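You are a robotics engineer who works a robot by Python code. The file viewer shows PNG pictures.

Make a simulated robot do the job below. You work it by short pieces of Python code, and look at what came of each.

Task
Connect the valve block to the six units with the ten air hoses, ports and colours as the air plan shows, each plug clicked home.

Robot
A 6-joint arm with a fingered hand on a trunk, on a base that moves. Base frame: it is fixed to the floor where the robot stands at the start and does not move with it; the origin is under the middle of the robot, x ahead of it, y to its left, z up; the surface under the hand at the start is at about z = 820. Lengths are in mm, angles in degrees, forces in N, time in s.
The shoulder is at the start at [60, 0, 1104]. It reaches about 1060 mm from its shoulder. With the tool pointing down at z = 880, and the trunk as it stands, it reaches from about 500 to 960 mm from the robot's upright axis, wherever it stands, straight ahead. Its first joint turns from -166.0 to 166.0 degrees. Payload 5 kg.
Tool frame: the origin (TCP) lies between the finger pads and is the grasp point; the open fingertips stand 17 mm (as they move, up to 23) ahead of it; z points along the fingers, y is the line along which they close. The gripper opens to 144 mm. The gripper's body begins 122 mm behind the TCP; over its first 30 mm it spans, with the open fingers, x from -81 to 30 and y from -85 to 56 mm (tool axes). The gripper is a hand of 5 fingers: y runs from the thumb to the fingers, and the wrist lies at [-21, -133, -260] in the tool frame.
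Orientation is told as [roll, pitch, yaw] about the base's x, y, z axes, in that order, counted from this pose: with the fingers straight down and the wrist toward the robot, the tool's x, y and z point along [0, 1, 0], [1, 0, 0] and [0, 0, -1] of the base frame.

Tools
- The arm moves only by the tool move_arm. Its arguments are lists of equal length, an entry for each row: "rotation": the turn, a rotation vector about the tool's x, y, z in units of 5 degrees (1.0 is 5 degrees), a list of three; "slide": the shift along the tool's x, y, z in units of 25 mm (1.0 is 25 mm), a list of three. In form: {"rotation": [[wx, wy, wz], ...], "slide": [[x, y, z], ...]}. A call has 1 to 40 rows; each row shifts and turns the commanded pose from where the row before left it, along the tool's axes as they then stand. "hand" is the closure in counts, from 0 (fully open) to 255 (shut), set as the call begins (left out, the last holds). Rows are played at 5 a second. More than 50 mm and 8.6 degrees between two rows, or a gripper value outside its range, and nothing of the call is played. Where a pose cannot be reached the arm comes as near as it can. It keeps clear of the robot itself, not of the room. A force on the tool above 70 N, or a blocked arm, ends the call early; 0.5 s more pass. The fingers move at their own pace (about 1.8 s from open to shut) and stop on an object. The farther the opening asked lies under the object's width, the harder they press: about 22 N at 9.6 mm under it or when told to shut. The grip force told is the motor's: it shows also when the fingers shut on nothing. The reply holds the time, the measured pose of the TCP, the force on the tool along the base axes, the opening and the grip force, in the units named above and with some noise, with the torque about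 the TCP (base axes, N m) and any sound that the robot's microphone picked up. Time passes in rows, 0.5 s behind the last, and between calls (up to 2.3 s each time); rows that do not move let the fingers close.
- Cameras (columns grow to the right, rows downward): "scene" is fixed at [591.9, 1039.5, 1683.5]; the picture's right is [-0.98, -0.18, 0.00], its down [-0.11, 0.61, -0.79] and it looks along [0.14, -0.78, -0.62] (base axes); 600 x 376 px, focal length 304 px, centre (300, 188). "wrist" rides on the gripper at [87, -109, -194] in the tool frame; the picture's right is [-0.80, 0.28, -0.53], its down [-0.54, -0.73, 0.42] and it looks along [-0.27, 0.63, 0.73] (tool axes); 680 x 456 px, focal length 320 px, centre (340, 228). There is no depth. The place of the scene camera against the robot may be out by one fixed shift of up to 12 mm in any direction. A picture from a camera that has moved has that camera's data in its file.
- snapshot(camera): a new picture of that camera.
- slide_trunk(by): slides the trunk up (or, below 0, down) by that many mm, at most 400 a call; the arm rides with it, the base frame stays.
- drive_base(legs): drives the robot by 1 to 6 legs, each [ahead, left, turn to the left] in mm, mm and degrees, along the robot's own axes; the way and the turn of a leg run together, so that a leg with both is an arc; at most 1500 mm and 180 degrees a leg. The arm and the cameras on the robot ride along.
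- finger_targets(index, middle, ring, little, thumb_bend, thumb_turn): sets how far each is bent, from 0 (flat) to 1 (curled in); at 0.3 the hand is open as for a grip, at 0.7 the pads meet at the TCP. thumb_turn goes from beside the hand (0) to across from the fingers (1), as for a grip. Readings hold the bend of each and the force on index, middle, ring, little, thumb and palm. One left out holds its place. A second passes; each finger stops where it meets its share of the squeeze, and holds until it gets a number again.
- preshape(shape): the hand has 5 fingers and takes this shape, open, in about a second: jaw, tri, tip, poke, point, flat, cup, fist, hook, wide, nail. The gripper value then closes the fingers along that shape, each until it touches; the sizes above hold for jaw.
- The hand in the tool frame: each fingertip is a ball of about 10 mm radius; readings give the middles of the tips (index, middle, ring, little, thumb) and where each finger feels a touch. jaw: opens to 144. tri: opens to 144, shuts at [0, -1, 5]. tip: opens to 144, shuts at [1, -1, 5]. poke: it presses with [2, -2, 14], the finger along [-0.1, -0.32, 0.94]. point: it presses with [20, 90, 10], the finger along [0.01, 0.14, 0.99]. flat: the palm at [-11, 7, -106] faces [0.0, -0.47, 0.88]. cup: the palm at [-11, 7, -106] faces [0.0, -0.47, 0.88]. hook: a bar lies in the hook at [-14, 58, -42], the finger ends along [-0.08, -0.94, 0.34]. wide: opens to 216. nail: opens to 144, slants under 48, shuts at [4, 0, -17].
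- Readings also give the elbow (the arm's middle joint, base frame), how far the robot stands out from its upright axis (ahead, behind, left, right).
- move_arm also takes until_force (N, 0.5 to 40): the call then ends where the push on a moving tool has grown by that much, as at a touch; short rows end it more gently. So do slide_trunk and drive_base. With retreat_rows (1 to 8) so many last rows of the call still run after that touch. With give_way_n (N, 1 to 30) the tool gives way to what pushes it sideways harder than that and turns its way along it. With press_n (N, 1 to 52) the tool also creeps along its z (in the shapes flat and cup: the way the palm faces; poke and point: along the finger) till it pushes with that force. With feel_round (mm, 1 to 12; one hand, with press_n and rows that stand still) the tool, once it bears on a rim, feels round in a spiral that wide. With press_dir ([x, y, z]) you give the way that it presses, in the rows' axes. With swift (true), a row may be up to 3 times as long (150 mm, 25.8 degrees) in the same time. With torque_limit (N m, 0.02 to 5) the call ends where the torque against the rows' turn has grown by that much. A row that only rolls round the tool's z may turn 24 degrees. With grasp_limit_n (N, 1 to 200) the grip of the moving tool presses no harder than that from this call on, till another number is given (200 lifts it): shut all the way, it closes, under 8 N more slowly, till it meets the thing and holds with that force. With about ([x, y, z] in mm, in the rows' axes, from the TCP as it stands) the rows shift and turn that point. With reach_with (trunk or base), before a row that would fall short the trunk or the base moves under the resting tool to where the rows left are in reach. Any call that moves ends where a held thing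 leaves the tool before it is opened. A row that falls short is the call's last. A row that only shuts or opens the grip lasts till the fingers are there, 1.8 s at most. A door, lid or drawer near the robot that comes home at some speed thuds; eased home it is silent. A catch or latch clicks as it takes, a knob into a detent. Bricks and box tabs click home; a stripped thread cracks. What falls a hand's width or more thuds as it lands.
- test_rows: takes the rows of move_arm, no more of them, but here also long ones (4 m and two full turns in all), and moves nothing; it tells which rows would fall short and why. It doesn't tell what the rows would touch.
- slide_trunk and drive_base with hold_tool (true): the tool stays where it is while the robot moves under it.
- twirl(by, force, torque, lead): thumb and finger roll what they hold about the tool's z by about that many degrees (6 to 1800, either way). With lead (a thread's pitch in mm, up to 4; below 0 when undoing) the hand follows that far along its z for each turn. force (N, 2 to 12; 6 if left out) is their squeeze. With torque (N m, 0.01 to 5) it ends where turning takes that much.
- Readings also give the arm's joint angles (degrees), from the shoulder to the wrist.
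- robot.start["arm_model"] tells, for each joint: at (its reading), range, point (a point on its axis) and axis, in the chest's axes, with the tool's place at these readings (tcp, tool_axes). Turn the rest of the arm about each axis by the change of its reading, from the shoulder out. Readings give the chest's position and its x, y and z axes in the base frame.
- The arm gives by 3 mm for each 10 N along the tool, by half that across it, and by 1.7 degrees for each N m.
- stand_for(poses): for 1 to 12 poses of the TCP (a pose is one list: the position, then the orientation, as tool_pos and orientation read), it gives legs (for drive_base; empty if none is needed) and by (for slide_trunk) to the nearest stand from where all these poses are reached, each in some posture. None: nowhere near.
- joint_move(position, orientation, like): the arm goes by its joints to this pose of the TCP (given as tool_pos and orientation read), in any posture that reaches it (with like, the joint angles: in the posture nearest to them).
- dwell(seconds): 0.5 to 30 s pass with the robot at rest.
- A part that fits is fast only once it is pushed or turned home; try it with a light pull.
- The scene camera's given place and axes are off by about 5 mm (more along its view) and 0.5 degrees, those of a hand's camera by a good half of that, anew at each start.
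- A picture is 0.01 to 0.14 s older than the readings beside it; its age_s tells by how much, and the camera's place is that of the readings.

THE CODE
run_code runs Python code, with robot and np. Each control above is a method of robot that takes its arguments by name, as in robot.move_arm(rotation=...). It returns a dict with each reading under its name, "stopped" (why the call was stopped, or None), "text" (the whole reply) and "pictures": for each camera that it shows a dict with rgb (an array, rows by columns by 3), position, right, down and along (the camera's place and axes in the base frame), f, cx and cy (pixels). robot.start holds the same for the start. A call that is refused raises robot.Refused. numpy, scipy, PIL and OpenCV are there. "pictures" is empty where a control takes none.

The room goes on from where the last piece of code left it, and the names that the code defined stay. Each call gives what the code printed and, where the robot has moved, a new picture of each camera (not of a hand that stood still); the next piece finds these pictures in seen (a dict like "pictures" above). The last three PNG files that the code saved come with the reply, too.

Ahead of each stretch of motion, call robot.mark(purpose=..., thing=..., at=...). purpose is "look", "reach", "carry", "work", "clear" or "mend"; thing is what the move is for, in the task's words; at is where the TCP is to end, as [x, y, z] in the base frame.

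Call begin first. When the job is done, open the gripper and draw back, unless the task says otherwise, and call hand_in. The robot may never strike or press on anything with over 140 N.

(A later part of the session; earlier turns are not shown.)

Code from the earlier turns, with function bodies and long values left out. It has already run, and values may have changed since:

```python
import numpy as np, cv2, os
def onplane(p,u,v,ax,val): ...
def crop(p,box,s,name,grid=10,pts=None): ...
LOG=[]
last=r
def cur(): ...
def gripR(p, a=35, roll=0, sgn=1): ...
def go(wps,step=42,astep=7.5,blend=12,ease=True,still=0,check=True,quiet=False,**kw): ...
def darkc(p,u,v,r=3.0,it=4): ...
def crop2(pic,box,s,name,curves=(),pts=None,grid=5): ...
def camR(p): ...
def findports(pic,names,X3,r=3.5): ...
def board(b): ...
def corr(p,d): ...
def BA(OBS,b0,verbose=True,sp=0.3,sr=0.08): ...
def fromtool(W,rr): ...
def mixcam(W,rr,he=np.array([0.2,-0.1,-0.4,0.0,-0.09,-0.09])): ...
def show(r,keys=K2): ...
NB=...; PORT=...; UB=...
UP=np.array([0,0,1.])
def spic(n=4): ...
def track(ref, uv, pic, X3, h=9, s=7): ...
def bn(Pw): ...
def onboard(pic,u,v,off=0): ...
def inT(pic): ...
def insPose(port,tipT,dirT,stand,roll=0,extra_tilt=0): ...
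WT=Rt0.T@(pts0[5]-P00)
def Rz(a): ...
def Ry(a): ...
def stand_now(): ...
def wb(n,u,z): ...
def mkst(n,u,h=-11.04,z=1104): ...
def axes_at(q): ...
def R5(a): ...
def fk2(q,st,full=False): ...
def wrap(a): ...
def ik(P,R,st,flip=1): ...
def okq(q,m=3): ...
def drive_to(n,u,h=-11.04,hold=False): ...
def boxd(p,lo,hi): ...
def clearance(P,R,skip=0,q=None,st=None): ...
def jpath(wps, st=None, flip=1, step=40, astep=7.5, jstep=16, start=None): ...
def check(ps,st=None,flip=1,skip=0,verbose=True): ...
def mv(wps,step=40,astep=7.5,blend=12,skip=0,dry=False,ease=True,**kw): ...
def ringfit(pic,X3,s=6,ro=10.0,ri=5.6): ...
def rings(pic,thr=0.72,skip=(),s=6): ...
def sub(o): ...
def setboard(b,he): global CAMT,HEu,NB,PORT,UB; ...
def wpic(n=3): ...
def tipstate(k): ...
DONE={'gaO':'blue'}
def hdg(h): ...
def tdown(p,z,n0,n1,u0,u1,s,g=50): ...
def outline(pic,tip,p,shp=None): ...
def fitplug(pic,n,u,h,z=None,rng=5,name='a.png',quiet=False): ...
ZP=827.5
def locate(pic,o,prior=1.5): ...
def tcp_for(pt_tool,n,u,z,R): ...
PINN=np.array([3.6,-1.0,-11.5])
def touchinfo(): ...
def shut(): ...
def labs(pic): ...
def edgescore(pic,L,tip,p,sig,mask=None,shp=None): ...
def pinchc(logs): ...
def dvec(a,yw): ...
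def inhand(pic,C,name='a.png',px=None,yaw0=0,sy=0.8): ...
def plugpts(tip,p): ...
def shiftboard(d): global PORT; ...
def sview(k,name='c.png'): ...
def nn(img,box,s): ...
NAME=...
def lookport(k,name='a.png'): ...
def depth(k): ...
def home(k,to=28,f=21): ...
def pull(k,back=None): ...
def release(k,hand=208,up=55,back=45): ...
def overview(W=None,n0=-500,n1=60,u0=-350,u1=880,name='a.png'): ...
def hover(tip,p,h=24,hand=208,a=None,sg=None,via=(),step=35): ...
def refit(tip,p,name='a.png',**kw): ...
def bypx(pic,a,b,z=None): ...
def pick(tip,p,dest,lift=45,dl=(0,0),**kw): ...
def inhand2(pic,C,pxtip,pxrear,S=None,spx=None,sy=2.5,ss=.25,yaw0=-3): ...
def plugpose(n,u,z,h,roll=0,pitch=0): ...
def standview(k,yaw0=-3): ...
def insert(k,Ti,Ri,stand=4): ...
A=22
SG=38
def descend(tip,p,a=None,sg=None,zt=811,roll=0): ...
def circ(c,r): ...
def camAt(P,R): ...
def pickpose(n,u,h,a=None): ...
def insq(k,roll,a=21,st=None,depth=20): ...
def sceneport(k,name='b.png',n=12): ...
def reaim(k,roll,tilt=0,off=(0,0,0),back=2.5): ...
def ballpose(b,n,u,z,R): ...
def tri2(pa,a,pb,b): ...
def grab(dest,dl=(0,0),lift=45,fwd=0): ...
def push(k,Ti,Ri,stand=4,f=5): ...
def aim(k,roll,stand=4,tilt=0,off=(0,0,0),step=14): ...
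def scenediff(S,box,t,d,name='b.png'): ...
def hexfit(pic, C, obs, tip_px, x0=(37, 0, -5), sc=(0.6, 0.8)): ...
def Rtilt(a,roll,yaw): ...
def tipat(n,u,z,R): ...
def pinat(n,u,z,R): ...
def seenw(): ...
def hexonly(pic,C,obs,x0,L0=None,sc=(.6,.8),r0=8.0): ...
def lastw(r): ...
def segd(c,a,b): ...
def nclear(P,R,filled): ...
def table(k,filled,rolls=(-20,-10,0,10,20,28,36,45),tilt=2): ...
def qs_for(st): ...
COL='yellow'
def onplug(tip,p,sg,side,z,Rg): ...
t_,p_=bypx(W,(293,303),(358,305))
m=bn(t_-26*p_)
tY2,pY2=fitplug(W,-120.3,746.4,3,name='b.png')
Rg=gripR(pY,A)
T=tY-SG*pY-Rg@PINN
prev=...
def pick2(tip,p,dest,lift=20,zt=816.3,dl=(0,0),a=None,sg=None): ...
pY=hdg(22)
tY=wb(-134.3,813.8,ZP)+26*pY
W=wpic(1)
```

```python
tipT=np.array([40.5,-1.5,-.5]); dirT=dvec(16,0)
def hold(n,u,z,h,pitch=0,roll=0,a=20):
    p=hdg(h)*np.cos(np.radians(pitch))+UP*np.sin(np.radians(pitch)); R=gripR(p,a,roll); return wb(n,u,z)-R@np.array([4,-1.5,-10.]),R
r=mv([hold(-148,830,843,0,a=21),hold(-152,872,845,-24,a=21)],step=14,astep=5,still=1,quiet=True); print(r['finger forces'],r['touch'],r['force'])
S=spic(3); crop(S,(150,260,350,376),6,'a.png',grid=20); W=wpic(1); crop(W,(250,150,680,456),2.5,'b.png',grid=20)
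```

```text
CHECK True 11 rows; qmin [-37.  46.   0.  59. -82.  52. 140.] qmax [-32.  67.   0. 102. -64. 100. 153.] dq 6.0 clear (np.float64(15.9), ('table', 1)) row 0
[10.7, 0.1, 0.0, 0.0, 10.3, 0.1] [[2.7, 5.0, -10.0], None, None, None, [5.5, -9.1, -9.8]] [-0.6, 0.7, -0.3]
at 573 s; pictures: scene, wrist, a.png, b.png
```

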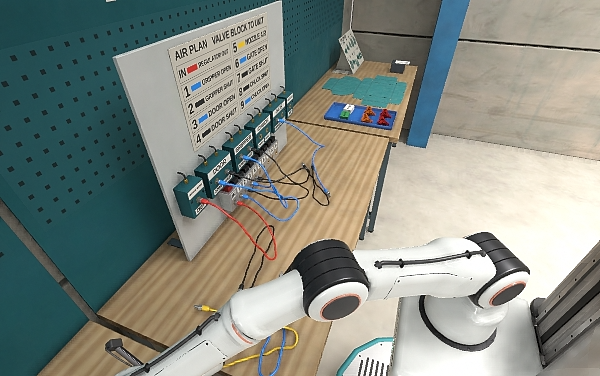

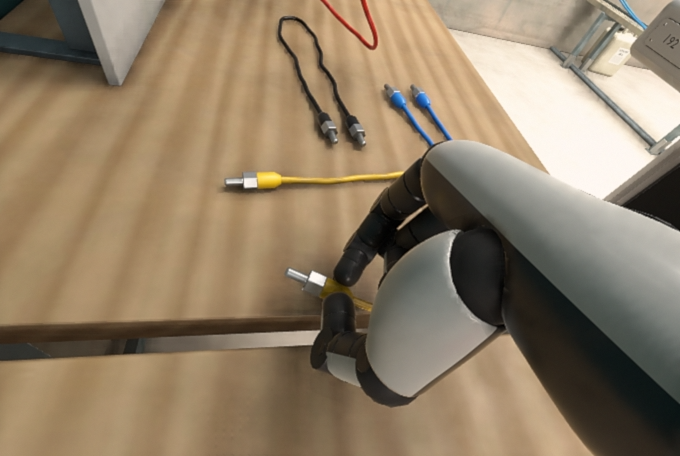

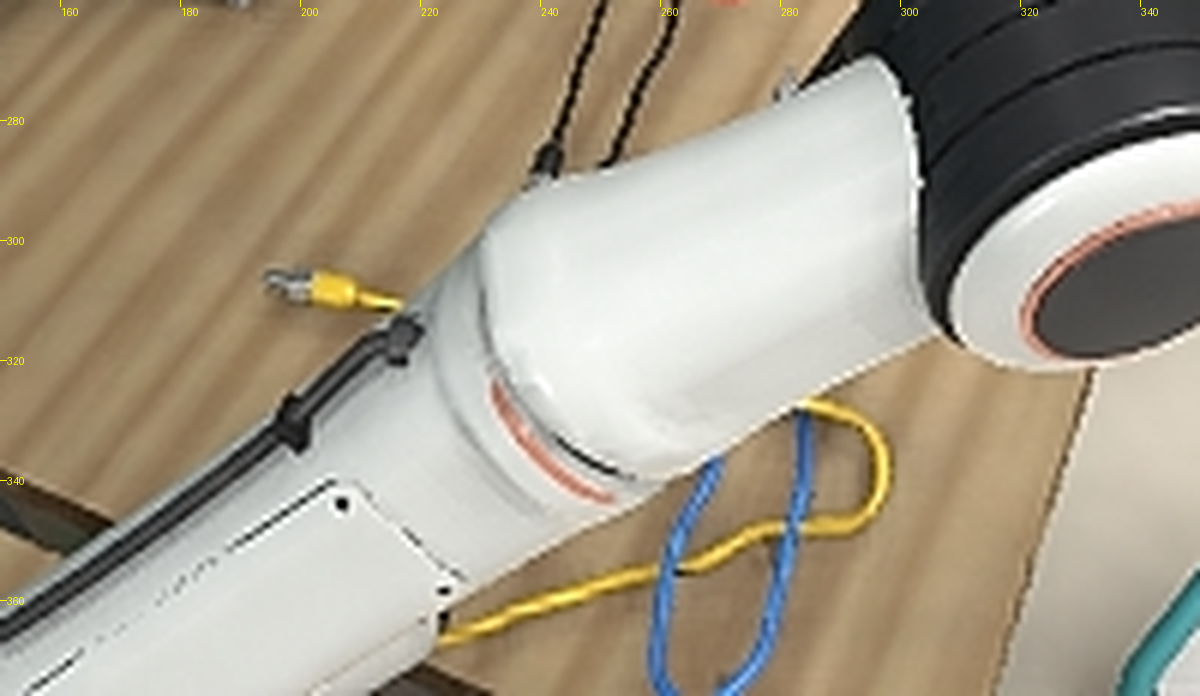

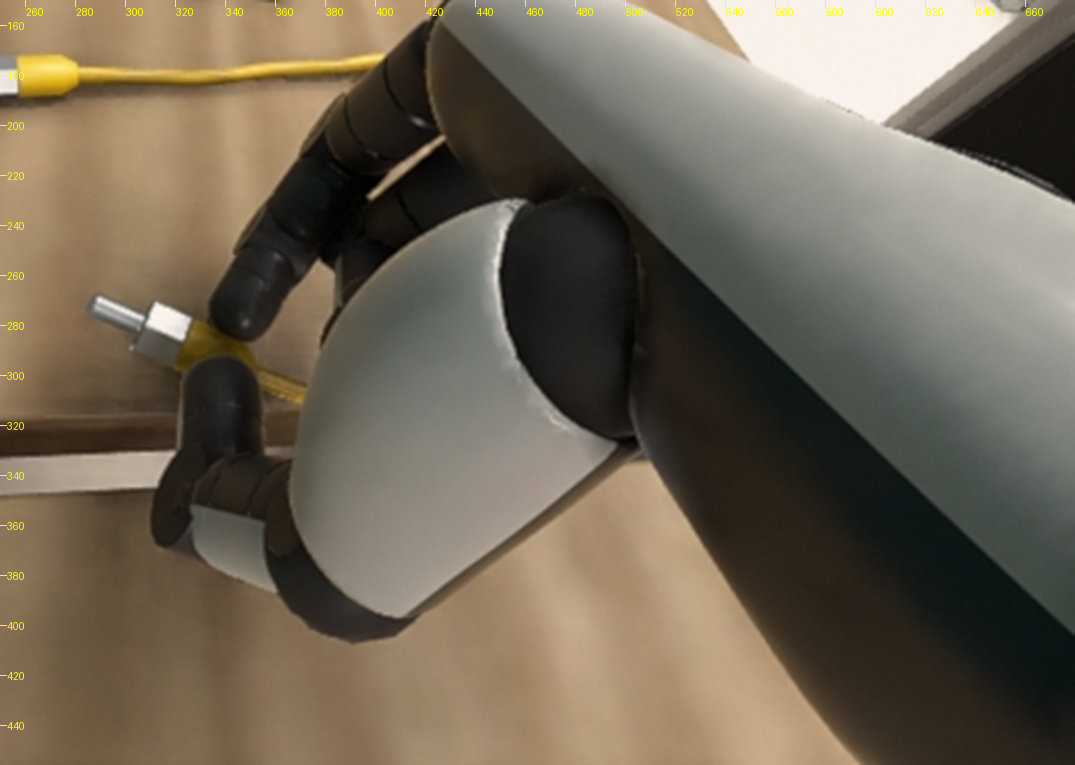

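```python
tdown(S,826,-500,0,450,1000,2).save('a.png')
st=stand_now()
for w in [(-200,900,920,0,10),(-260,930,980,30,15),(-260,930,980,0,15),(-330,1000,1150,45,25),(-330,1000,1150,20,25),(-330,1000,1150,0,25),(-360,1060,1200,60,25),(-360,1060,1200,30,25),(-270,900,1480,20,30),(-270,900,1480,0,30),(-270,700,1500,0,30),(-270,620,1500,0,30)]:
    T,R_=hold(*w,a=16); q=ik(T,R_,st); print(w,None if q is None else q.round(0),bn(T+R_@WT).round(0))
```

```text
(-200, 900, 920, 0, 10) [-45.  44.   0.  91. -70.  79. 149.] [-332. 1032. 1134.]
(-260, 930, 980, 30, 15) [-50.  24.   0. 118. -84.  57. 158.] [-456.  969. 1181.]
(-260, 930, 980, 0, 15) [-52.  36.   0.  98. -72.  85. 154.] [-411. 1062. 1181.]
(-330, 1000, 1150, 45, 25) [-60.   1.   0. 124. -84.  59. 148.] [-553.  964. 1322.]
(-330, 1000, 1150, 20, 25) [-65.  14.   0. 108. -82.  88. 148.] [-547. 1061. 1322.]
(-330, 1000, 1150, 0, 25) [-65.  25.   0.  92. -83. 110. 145.] [-513. 1132. 1322.]
(-360, 1060, 1200, 60, 25) [-62.  -4.   0. 121. -77.  50. 135.] [-566.  967. 1372.]
(-360, 1060, 1200, 30, 25) [-70.  11.   0. 104. -82.  88. 139.] [-585. 1083. 1372.]
(-270, 900, 1480, 20, 30) [-53.  -2.   0.  82. -88. 105. 103.] [-501.  956. 1636.]
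(-270, 900, 1480, 0, 30) [ -55.   12.    0.   66. -108.  135.   95.] [-468. 1032. 1636.]
(-270, 700, 1500, 0, 30) [-37. -12.   0.  89. -92. 111.  99.] [-468.  832. 1656.]
(-270, 620, 1500, 0, 30) [-25. -18.   0.  94. -83.  99.  98.] [-468.  752. 1656.]
at 573 s; pictures: a.png
```

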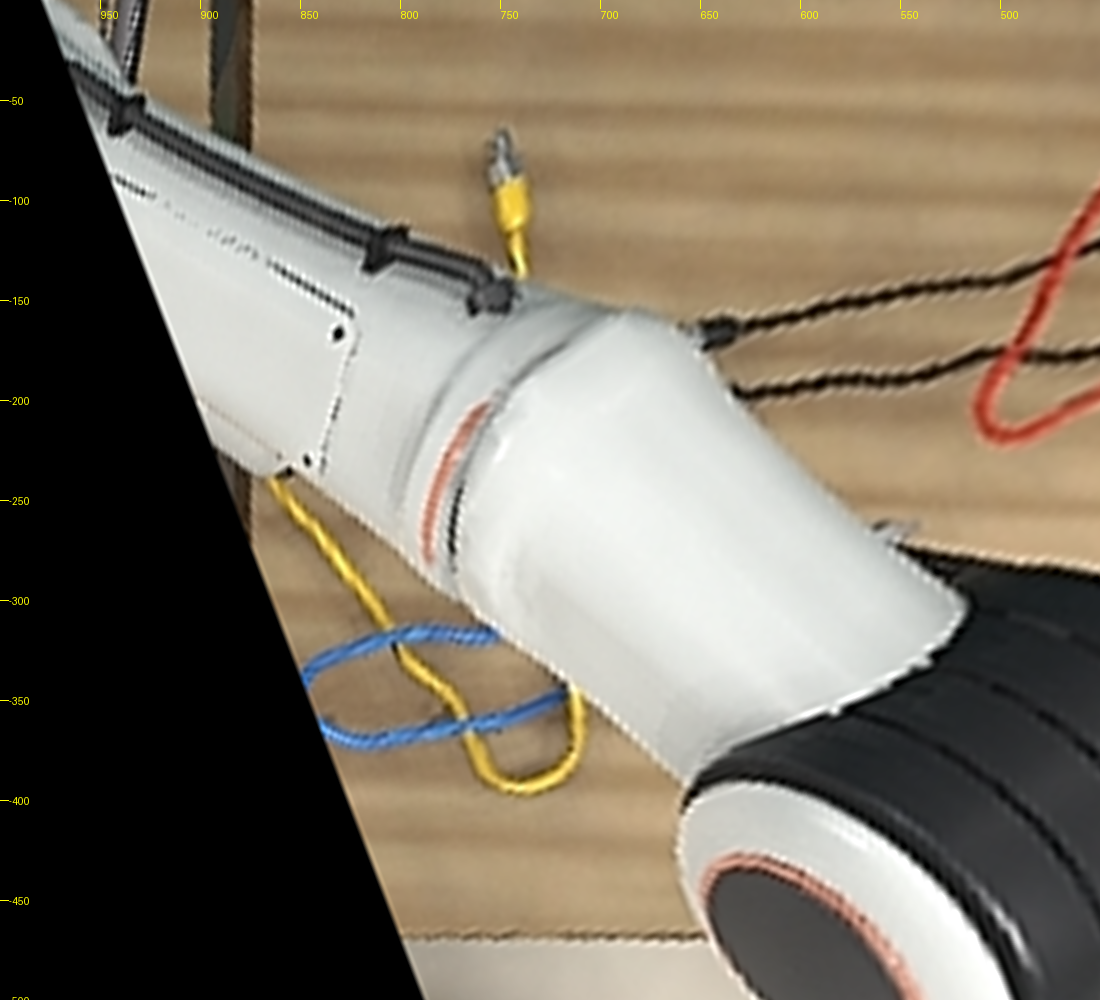

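```python
r=mv([hold(-245,912,895,10,5,a=19),hold(-330,985,975,48,15,a=17),hold(-345,1062,1075,65,25,a=16)],step=24,astep=7,blend=25,still=2,quiet=True); print(r['finger forces'],r['touch'],r['force'],r['joint angles'])
S=spic(3); crop(S,(150,230,350,376),6,'a.png',grid=20)
```

```text
CHECK True 17 rows; qmin [ -58.    8.    0.   66. -102.   37.  142.] qmax [-39.  63.   0. 129. -64.  95. 166.] dq 10.0 clear (np.float64(24.0), ('table', 1)) row 0
[9.5, 0.0, 0.0, 0.1, 9.1, 0.0] [[2.3, 4.9, -11.1], None, None, None, [2.4, -9.4, -9.7]] [0.6, 0.9, -0.9] [-57.4, 7.8, 0.0, 128.5, -101.4, 37.0, 166.5]
at 578 s; pictures: scene, wrist, a.png
```

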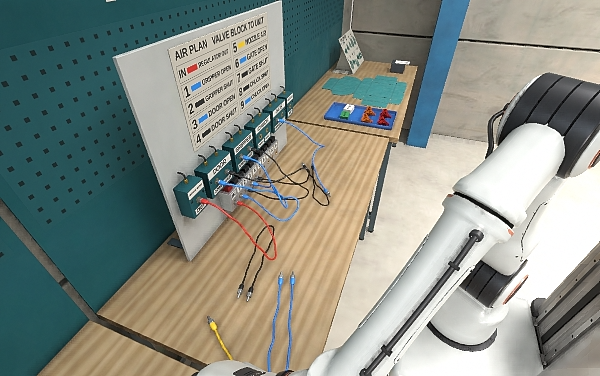

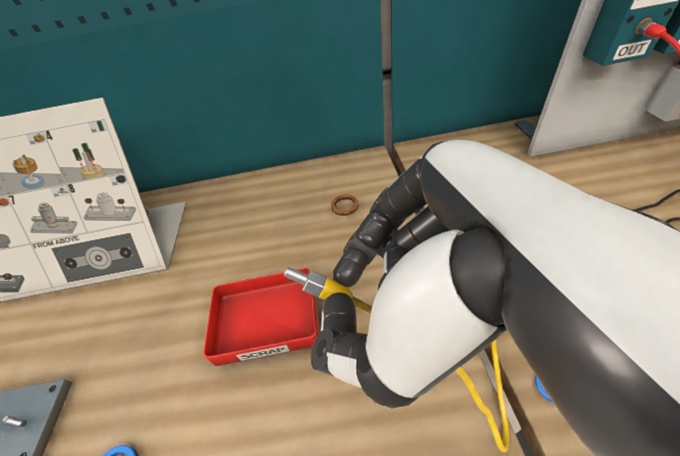

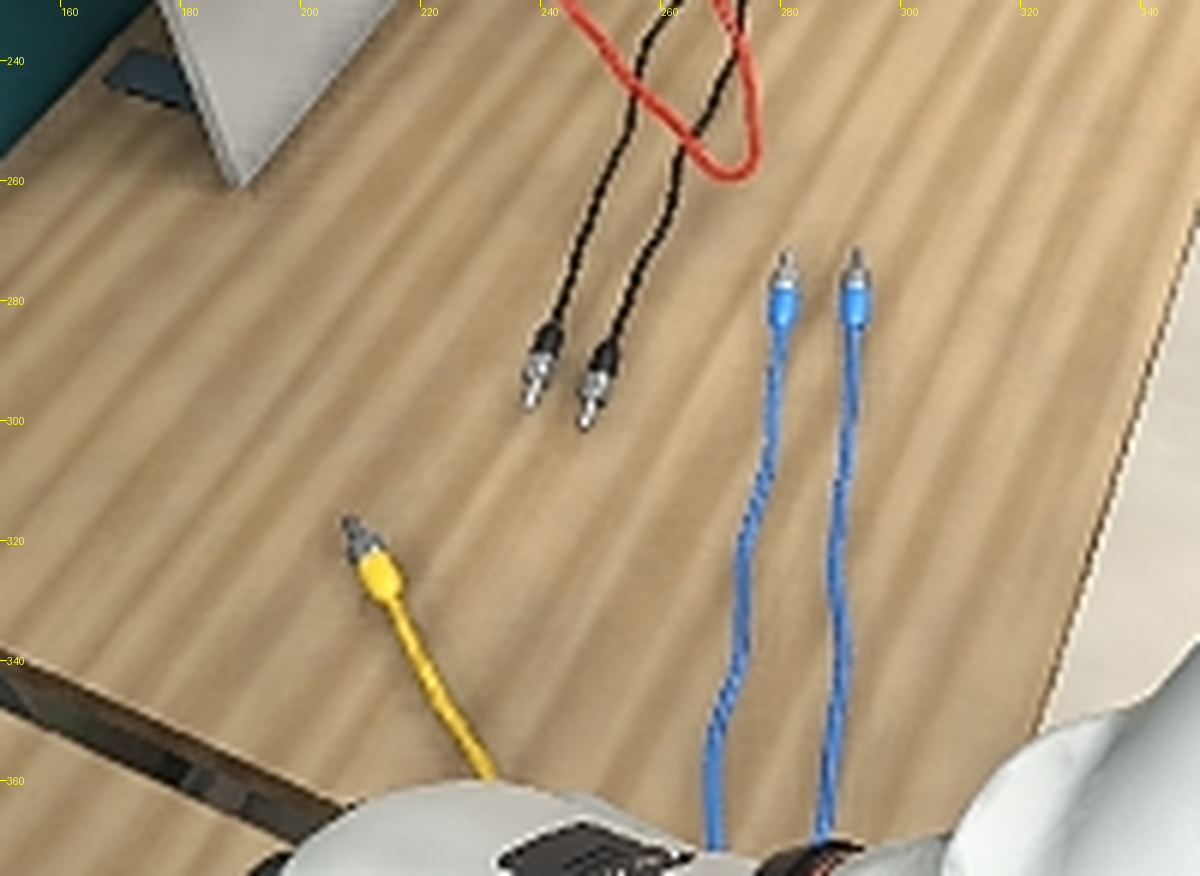

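```python
r=mv([hold(-290,920,1290,35,25,a=16),hold(-240,790,1515,0,22,a=16)],step=40,astep=7,blend=40,still=3,quiet=True); print(r['finger forces'],r['touch'],r['force'],r['joint angles'])
S=spic(1); crop(S,(100,100,450,376),3.5,'a.png',grid=20)
```

```text
CHECK True 15 rows; qmin [ -57.   -9.    0.   62. -101.   39.   80.] qmax [-42.   8.   0. 128. -76. 131. 161.] dq 10.0 clear (np.float64(261.8), ('table', 10)) row 0
[19.6, 0.0, 0.0, 0.0, 18.9, 0.0] [[1.9, 5.1, -10.4], None, None, None, [3.2, -8.8, -9.0]] [0.1, 0.6, -1.1] [-42.1, 7.2, 0.0, 62.8, -101.1, 131.1, 80.6]
at 583 s; pictures: scene, wrist, a.png
```

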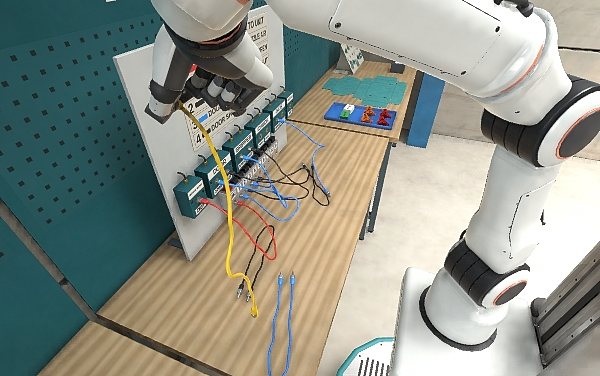

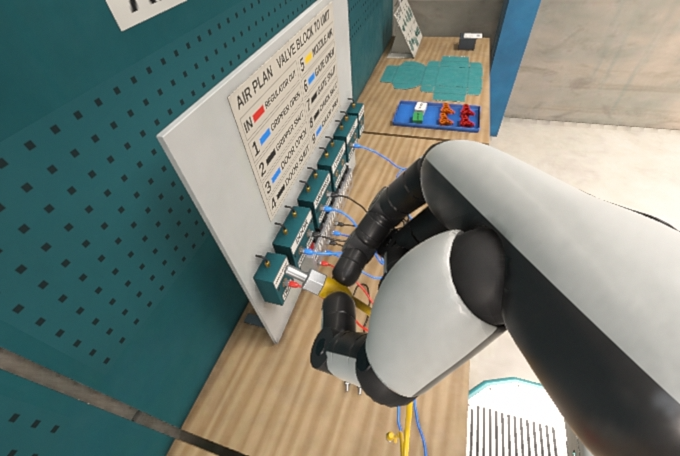

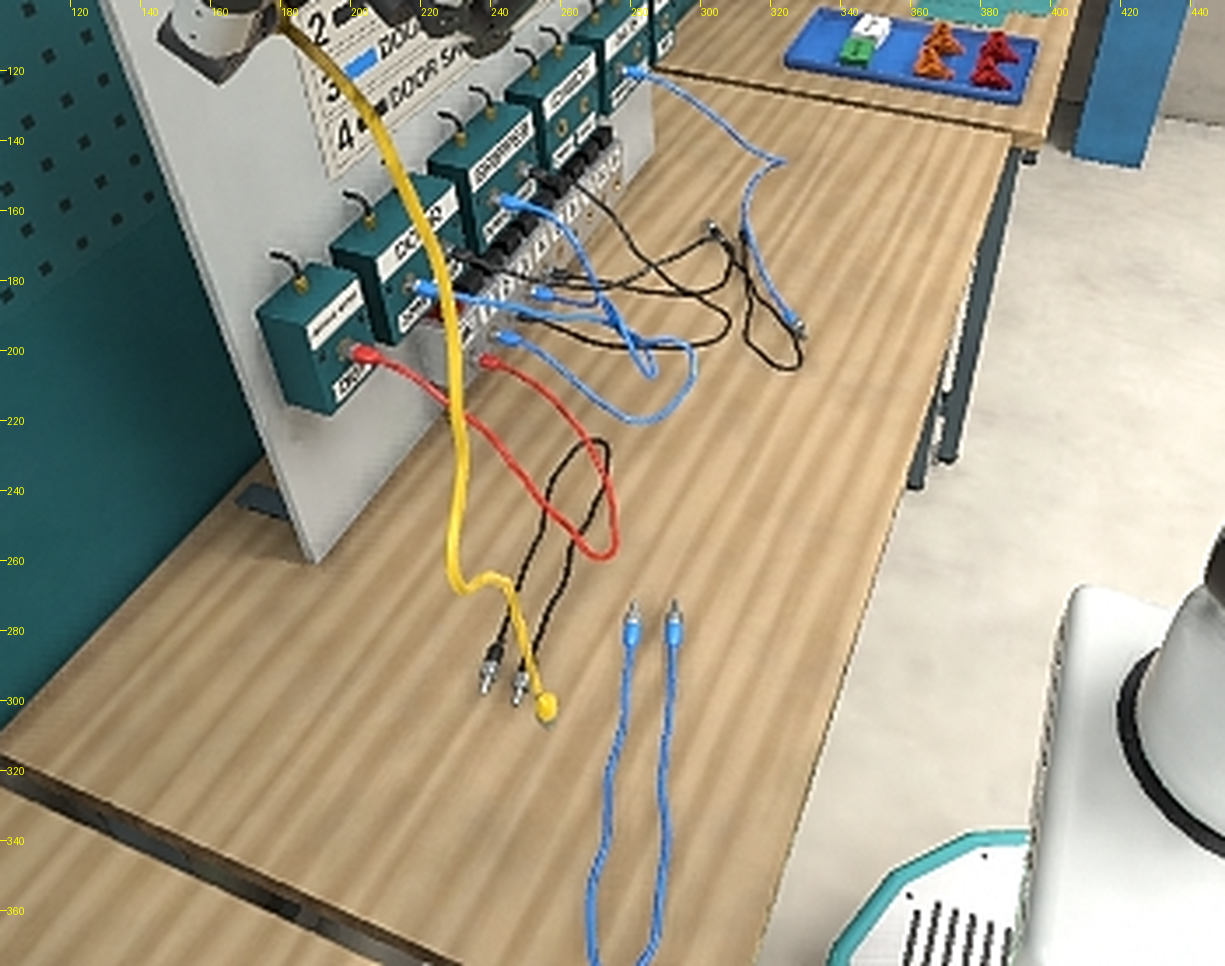

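```python
W=seenw(); crop(W,(360,390,440,456),10,'a.png')
print(bn(tri2(S,(256,302),W,(391,437.5))[0]) if isinstance(tri2(S,(256,302),W,(391,437.5)),tuple) else bn(tri2(S,(256,302),W,(391,437.5))))
P,R=cur(); print(bn(P))
for z in (900,950,1000,1050): print(z,bn(onplane(S,256,302,2,z)).round(0))
for z in (1100,1150,1200): print(z,bn(onplane(S,232,267,2,z)).round(0))
```

```text
[-1367.14   665.82  1032.  ]
[-238.89  788.41 1504.4 ]
900 [-261.  708.  900.]
950 [-279.  733.  950.]
1000 [-297.  758. 1000.]
1050 [-315.  783. 1050.]
1100 [-241.  750. 1100.]
1150 [-267.  780. 1150.]
1200 [-293.  810. 1200.]
at 583 s; pictures: a.png
```

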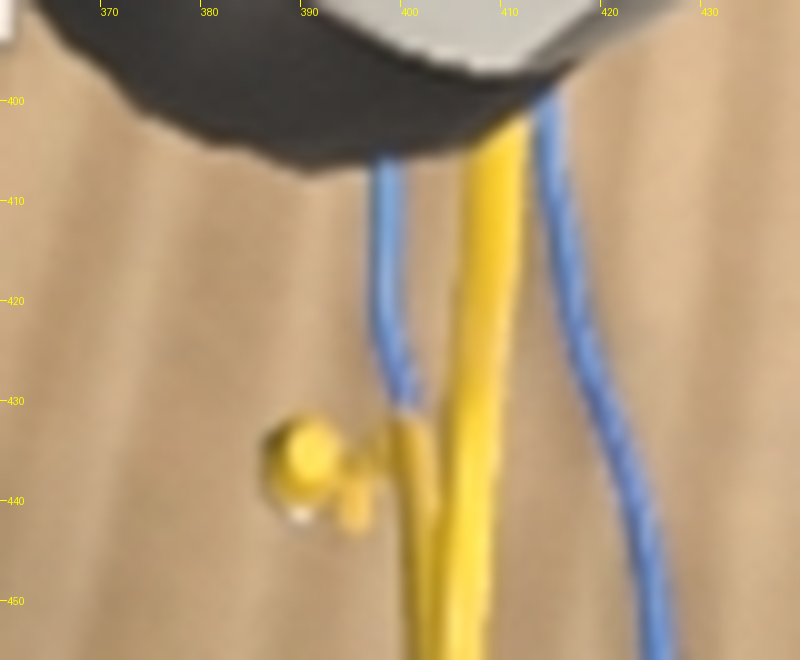

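```python
print(tri2(S,(256,302),W,(390.7,436.5)))
for ub in (618,330,200):
  st=mkst(-816,ub,-11,last['chest position'][2]); print('base',ub)
  for w in [(-320,640,1480,0,22),(-320,560,1400,0,22),(-320,500,1350,0,22),(-320,400,1300,0,22),(-320,300,1270,0,15),(-300,170,1200,0,10),(-280,120,1150,0,5),(-200,150,1000,0,0)]:
    T,R_=hold(*w,a=16); q=ik(T,R_,st); print('  ',w,None if q is None else q.round(0),bn(T+R_@WT).round(0))
```

```text
(array([-303.,  779., 1029.]), np.float64(13.7))
base 618
   (-320, 640, 1480, 0, 22) [-30. -20.   0.  95. -87. 113.  88.] [-494.  772. 1662.]
   (-320, 560, 1400, 0, 22) [-16. -28.   0. 113. -74.  90.  96.] [-494.  692. 1582.]
   (-320, 500, 1350, 0, 22) [ -3. -31.   0. 122. -65.  73.  98.] [-494.  632. 1532.]
   (-320, 400, 1300, 0, 22) [ 18. -29.   0. 127. -51.  49.  92.] [-494.  532. 1482.]
   (-320, 300, 1270, 0, 15) [ 33. -17.   0. 120. -39.  42.  73.] [-471.  432. 1471.]
   (-300, 170, 1200, 0, 10) [ 44.   3.   0. 108. -32.  32.  63.] [-432.  302. 1414.]
   (-280, 120, 1150, 0, 5) [ 45.  14.   0. 100. -36.  33.  63.] [-393.  252. 1374.]
   (-200, 150, 1000, 0, 0) [ 36.  32.   0.  95. -59.  32.  93.] [-293.  282. 1233.]
base 330
   (-320, 640, 1480, 0, 22) [ -59.   16.    0.   57. -122.  157.   73.] [-494.  772. 1662.]
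   (-320, 560, 1400, 0, 22) [-54.  -0.   0.  88. -97. 129. 104.] [-494.  692. 1582.]
   (-320, 500, 1350, 0, 22) [-49.  -8.   0. 103. -89. 116. 114.] [-494.  632. 1532.]
   (-320, 400, 1300, 0, 22) [-38. -19.   0. 120. -82.  98. 120.] [-494.  532. 1482.]
   (-320, 300, 1270, 0, 15) [-20. -24.   0. 125. -73.  85. 109.] [-471.  432. 1471.]
   (-300, 170, 1200, 0, 10) [  5. -18.   0. 129. -63.  60. 103.] [-432.  302. 1414.]
   (-280, 120, 1150, 0, 5) [ 12.  -8.   0. 126. -62.  53. 101.] [-393.  252. 1374.]
   (-200, 150, 1000, 0, 0) [  6.  18.   0. 117. -72.  49. 122.] [-293.  282. 1233.]
base 200
   (-320, 640, 1480, 0, 22) None [-494.  772. 1662.]
   (-320, 560, 1400, 0, 22) [ -62.   19.    0.   64. -109.  146.   93.] [-494.  692. 1582.]
   (-320, 500, 1350, 0, 22) [-59.   9.   0.  85. -95. 129. 111.] [-494.  632. 1532.]
   (-320, 400, 1300, 0, 22) [-52.  -4.   0. 106. -86. 112. 123.] [-494.  532. 1482.]
   (-320, 300, 1270, 0, 15) [-39. -13.   0. 116. -78. 102. 116.] [-471.  432. 1471.]
   (-300, 170, 1200, 0, 10) [-18. -16.   0. 127. -70.  78. 113.] [-432.  302. 1414.]
   (-280, 120, 1150, 0, 5) [ -8.  -9.   0. 126. -67.  69. 111.] [-393.  252. 1374.]
   (-200, 150, 1000, 0, 0) [-10.  19.   0. 116. -70.  60. 126.] [-293.  282. 1233.]
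at 583 s; pictures: none, as the robot has not moved
```

```python
r=mv([hold(-318,850,1505,0,22,a=16)],step=25,quiet=True)
drive_to(-816,330)
r=mv([hold(-320,545,1400,0,22,a=16),hold(-320,400,1270,0,18,a=16),hold(-315,260,1150,0,10,a=16)],step=30,blend=25,still=1,quiet=True); print(r['finger forces'],r['touch'],r['force'])
S=spic(2); crop(S,(180,100,400,330),4.5,'a.png',grid=20)
```

```text
CHECK True 5 rows; qmin [ -54.    5.    0.   64. -114.  133.   77.] qmax [ -44.    6.    0.   67. -102.  148.   81.] dq 5.0 clear (np.float64(338.2), ('board', 2)) row 0
clock: 590.6 | tool_pos: [709.7, 481.1, 1495.3] | orientation: [38.2, -0.2, -100.6] | force: [0.4, -0.3, -0.8] | wrist_torque: [0.0, 0.01, -0.02] | grip_width: 4.4 | gripper_force: 22.0 | finger forces: [20.0, 0.1, 0.0, 0.0, 19.3, 0.0] | fingertips: [[5.1, 11.4, -15.6], [-11.8, -3.3, -83.8], [-36.1, -5.0, -93.3], [-52.8, -7.3, -101.0], [4.3, -16.7, -18.2]] | touch: [[3.2, 5.2, -9.7], None, None, None, [2.7, -8.5, -10.2]]
  base [172.4, 345.4, -11.0] [-817.23  329.02    0.  ] [-54.4, 5.8, 0.0, 65.7, -115.2, 148.3, 76.0] 
CHECK True 18 rows; qmin [ -54.  -19.    0.   70. -111.   68.   82.] qmax [-11.   4.   0. 135. -70. 144. 119.] dq 8.0 clear (np.float64(307.5), ('units', 1)) row 17
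[10.7, 0.0, 0.0, 0.0, 8.9, 0.1] [[2.4, 5.3, -8.5], None, None, None, [3.9, -9.3, -10.9]] [0.5, 0.3, -1.2]
at 597 s; pictures: scene, wrist, a.png
```

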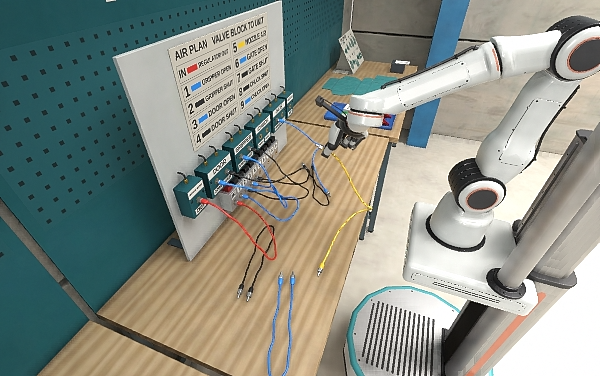

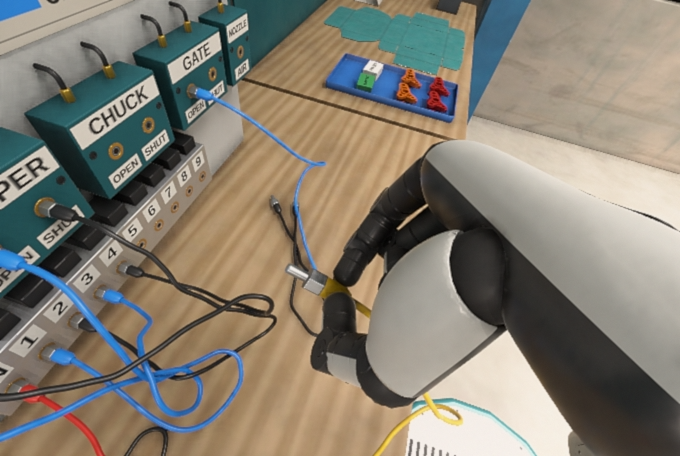

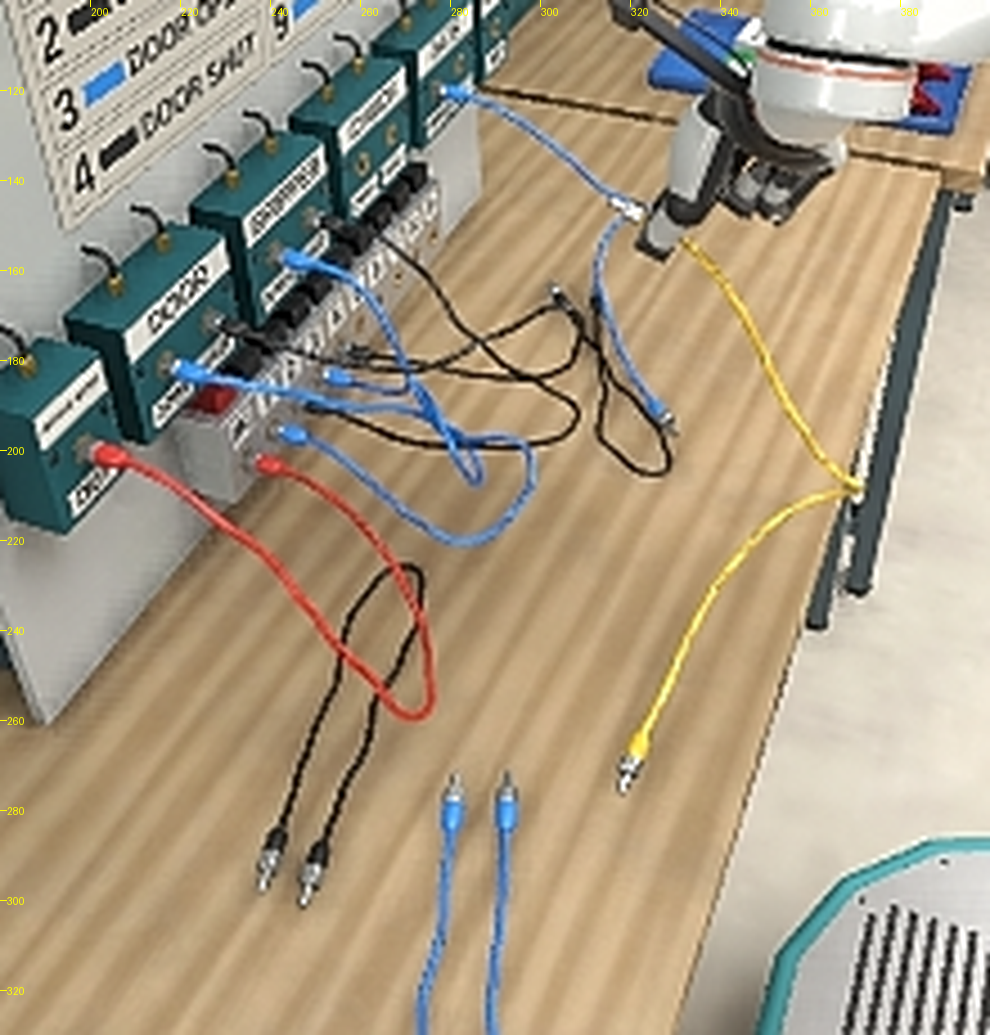

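```python
W=wpic(); o=rings(W,0.7,skip=DONE); print(o); d=locate(W,o); print(d)
crop(W,(0,150,360,456),3.5,'a.png',grid=20); crop(S,(240,145,335,215),12,'b.png',grid=10)
print(tri2(S,(306,166),W,(268,299)),tri2(S,(308,192),W,(275,320)),tri2(S,(306,166),W,(275,320)),tri2(S,(308,192),W,(272,303)))
```

```text
    v6 [-0.2  0. ] 0.92    v7 [-0.2 -0.2] 0.93    v8 [-0.2 -0.2] 0.84    v9 [-0.2 -0.2] 0.86    chO [-0.2 -0.2] 0.89    chS [-0.2 -0.2] 0.86    gaS [-0.2 -0.5] 0.76    noz [-0.2 -0.5] 0.72
{'v6': (np.float64(159.12452257742106), np.float64(225.38334870834353)), 'v7': (np.float64(174.9898393286245), np.float64(207.28811588853839)), 'v8': (np.float64(189.3950054666551), np.float64(191.0852535333553)), 'v9': (np.float64(202.5327286846235), np.float64(176.3080049461803)), 'chO': (np.float64(116.1022399127043), np.float64(151.23474312369274)), 'chS': (np.float64(148.58676295620754), np.float64(125.37723323494345)), 'gaS': (np.float64(212.76542413730394), np.float64(74.04135569521512)), 'noz': (np.float64(240.5126078991497), np.float64(51.9547430167396))}
[0.19 0.11 0.53]
(array([-242.,  241., 1053.]), np.float64(10.5)) (array([-233.,  202.,  900.]), np.float64(0.8)) (array([-256.,  267., 1073.]), np.float64(20.2)) (array([-216.,  165.,  868.]), np.float64(8.4))
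at 597 s; pictures: a.png, b.png
```

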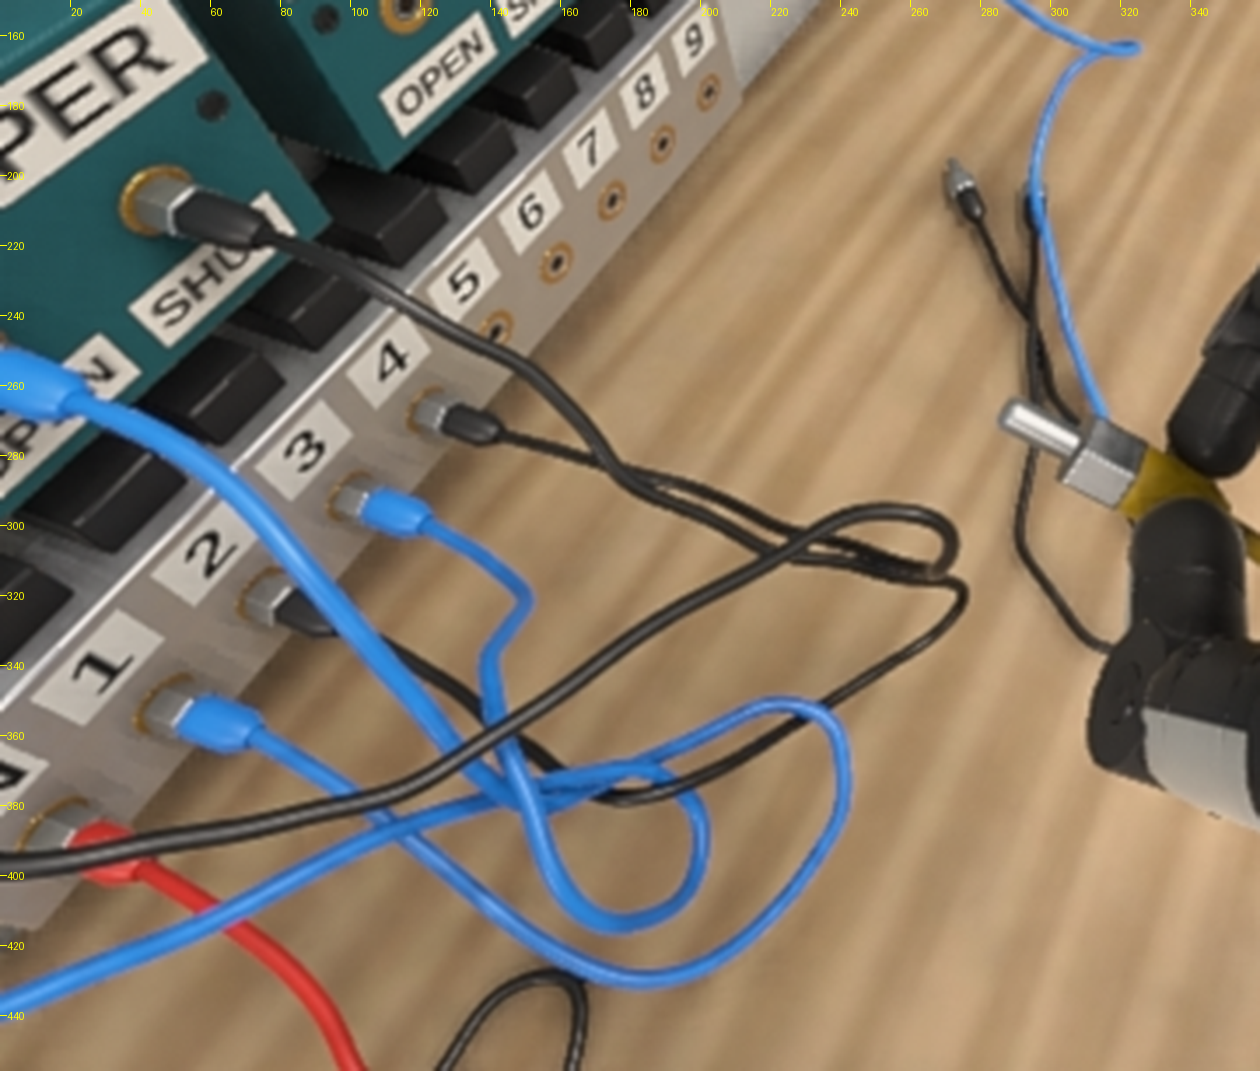

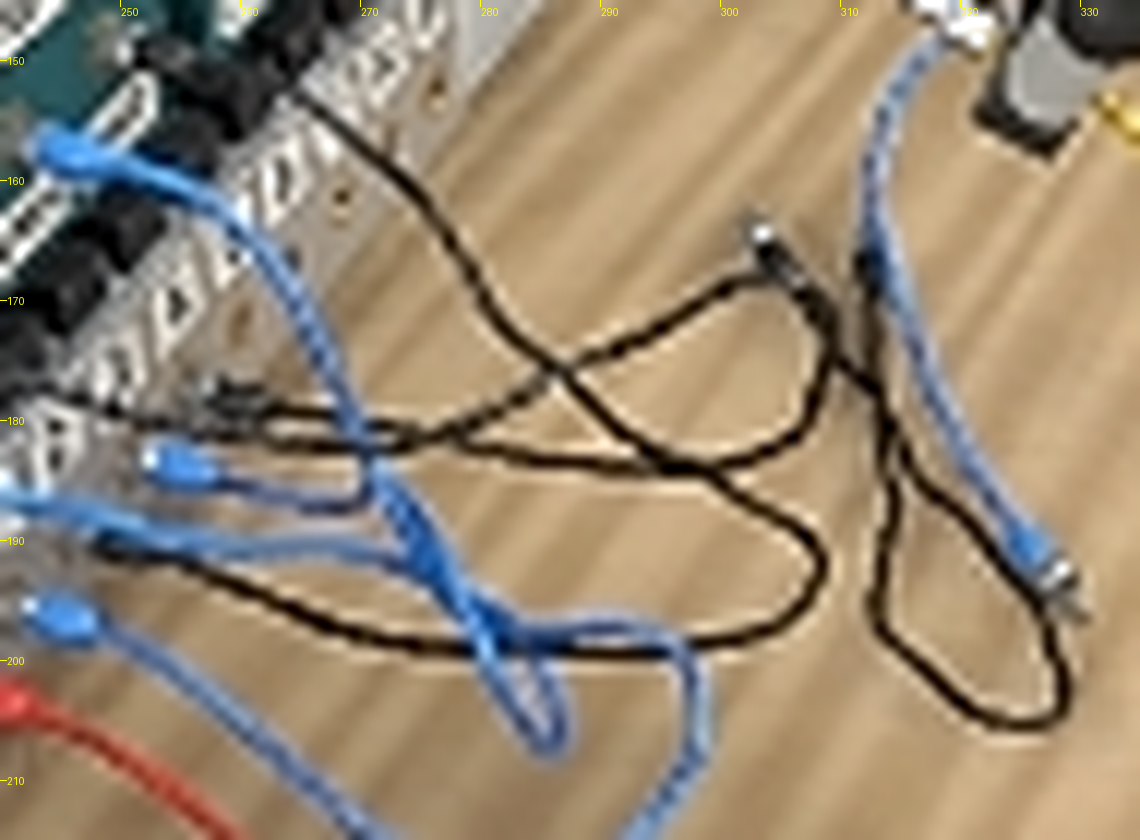

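```python
shiftboard(d*.6); k='v5'
C=pinchc(LOG[-2:]); t,dd=inhand(W,C,name=None,yaw0=0); 
tipT,dirT=(t,dd) if abs(t[2]+.5)<3 else (tipT,dirT)
Ts,Rs=insPose(PORT[k],tipT,dirT,30,28,1)
r=mv([hold(-255,150,1085,0,3,12,a=16),hold(-140,138,965,0,0,26,a=15),(Ts,Rs)],step=30,blend=25,still=1,quiet=True,skip=2); tipstate(k); print(r['touch'],r['finger forces'])
W,S,box,d,t,dd=standview(k,yaw0=0)
```

```text
in hand: tip [43.6 -1.9 -4.7] station,angle,yaw,dy,dz [40.9  6.8 -0.  -0.1  0.3] C [ 3.  -1.8 -9.8] score 10.69 px [287.1 266.8] [350.5 300.5]
CHECK True 15 rows; qmin [ -8. -15.   0.  87. -67.  42.  79.] qmax [ 18.  42.   0. 134. -21.  64. 117.] dq 6.0 clear (np.float64(30.5), ('units', 17)) row 14
   tip [-31.6  -0.3   1.6] F [-0.3 -1.   0. ]
[[2.4, 5.1, -10.9], None, None, None, [2.9, -9.2, -10.9]] [9.5, 0.0, 0.1, 0.0, 9.6, 0.1]
    v5 [-0.2  0.8] 0.86    v6 [-0.2  0.5] 0.82    v7 [0.  0.2] 0.8    v8 [0. 0.] 0.82    v9 [0.  0.2] 0.67    chO [-0.8  0.5] 0.84
board offset [-0.1  0.4  0.4]
in hand: tip [45.6 -2.2 -8.9] station,angle,yaw,dy,dz [43.   2.1 -0.  -0.2  0.5] C [  2.6  -2.  -10.9] score 11.86 px [287.1 263.6] [348.6 299.8]
scene box (254, 162, 284, 178) x25; model tip at [302. 223.]
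at 601 s; pictures: scene, wrist, a.png, b.png
```

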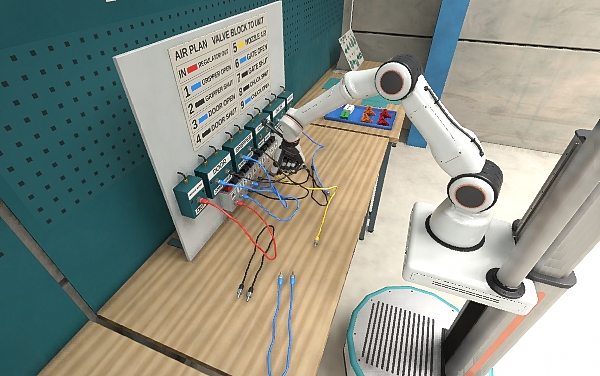

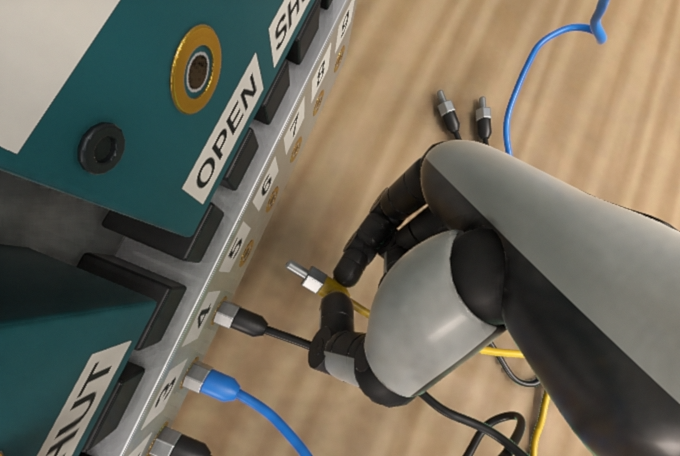

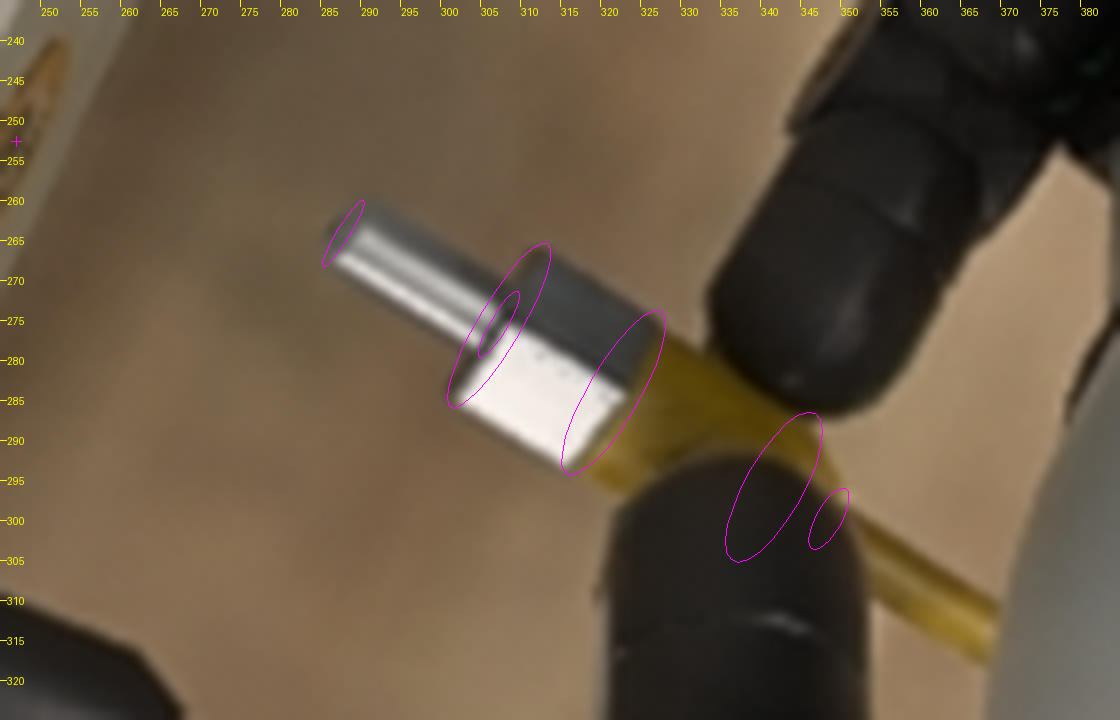

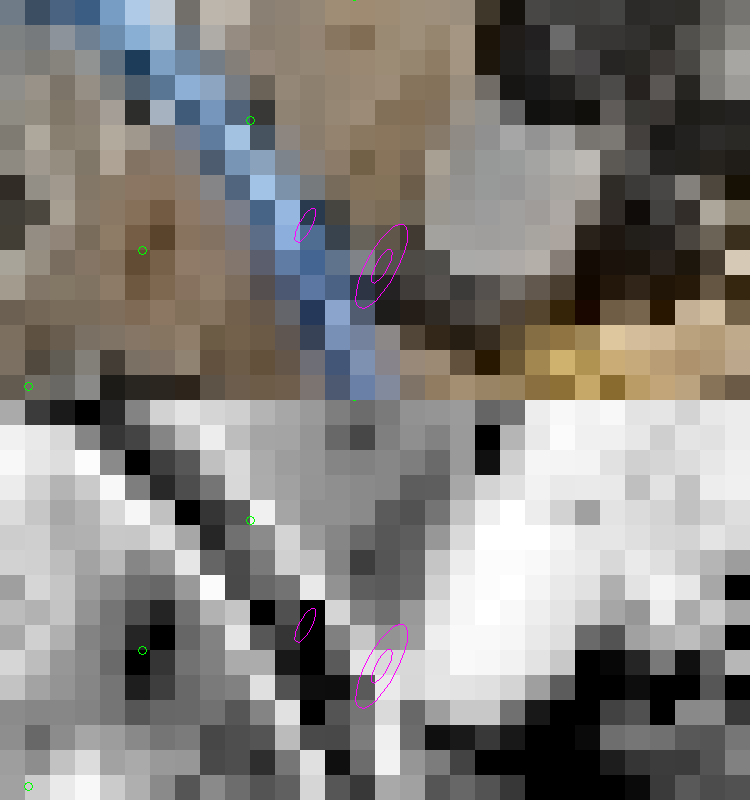

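```python
crop(inT(W),(280,252,340,302),16,'a.png',grid=5)
C=pinchc(LOG[-2:])
t2,d2=hexfit(W,C,[(0,16.2,(313,266.5)),(1,16.2,(308,275.5)),(2,16.2,(301.7,285.3)),(0,28,(327.5,275.3)),(1,28,(323,284.5)),(2,28,(316.3,293.5))],(287.3,264.3),x0=(40,13,5))
crop2(inT(W),(280,252,370,322),11,'b.png',plugpts(t2,d2),grid=5)
```

```text
hex fit: tip [44.2  1.3 -2.2] station,angle,yaw,dy,dz,turn,r [42.2 10.4  5.  -0.3  0.5 26.6  8.4] res [-0.4 -0.2 -0.3  0.2  0.2 -0.6 -0.1 -0.4 -0.2 -0.   1.   1.1 -0.  -0.4 -0.6  0.7]
at 601 s; pictures: a.png, b.png
```

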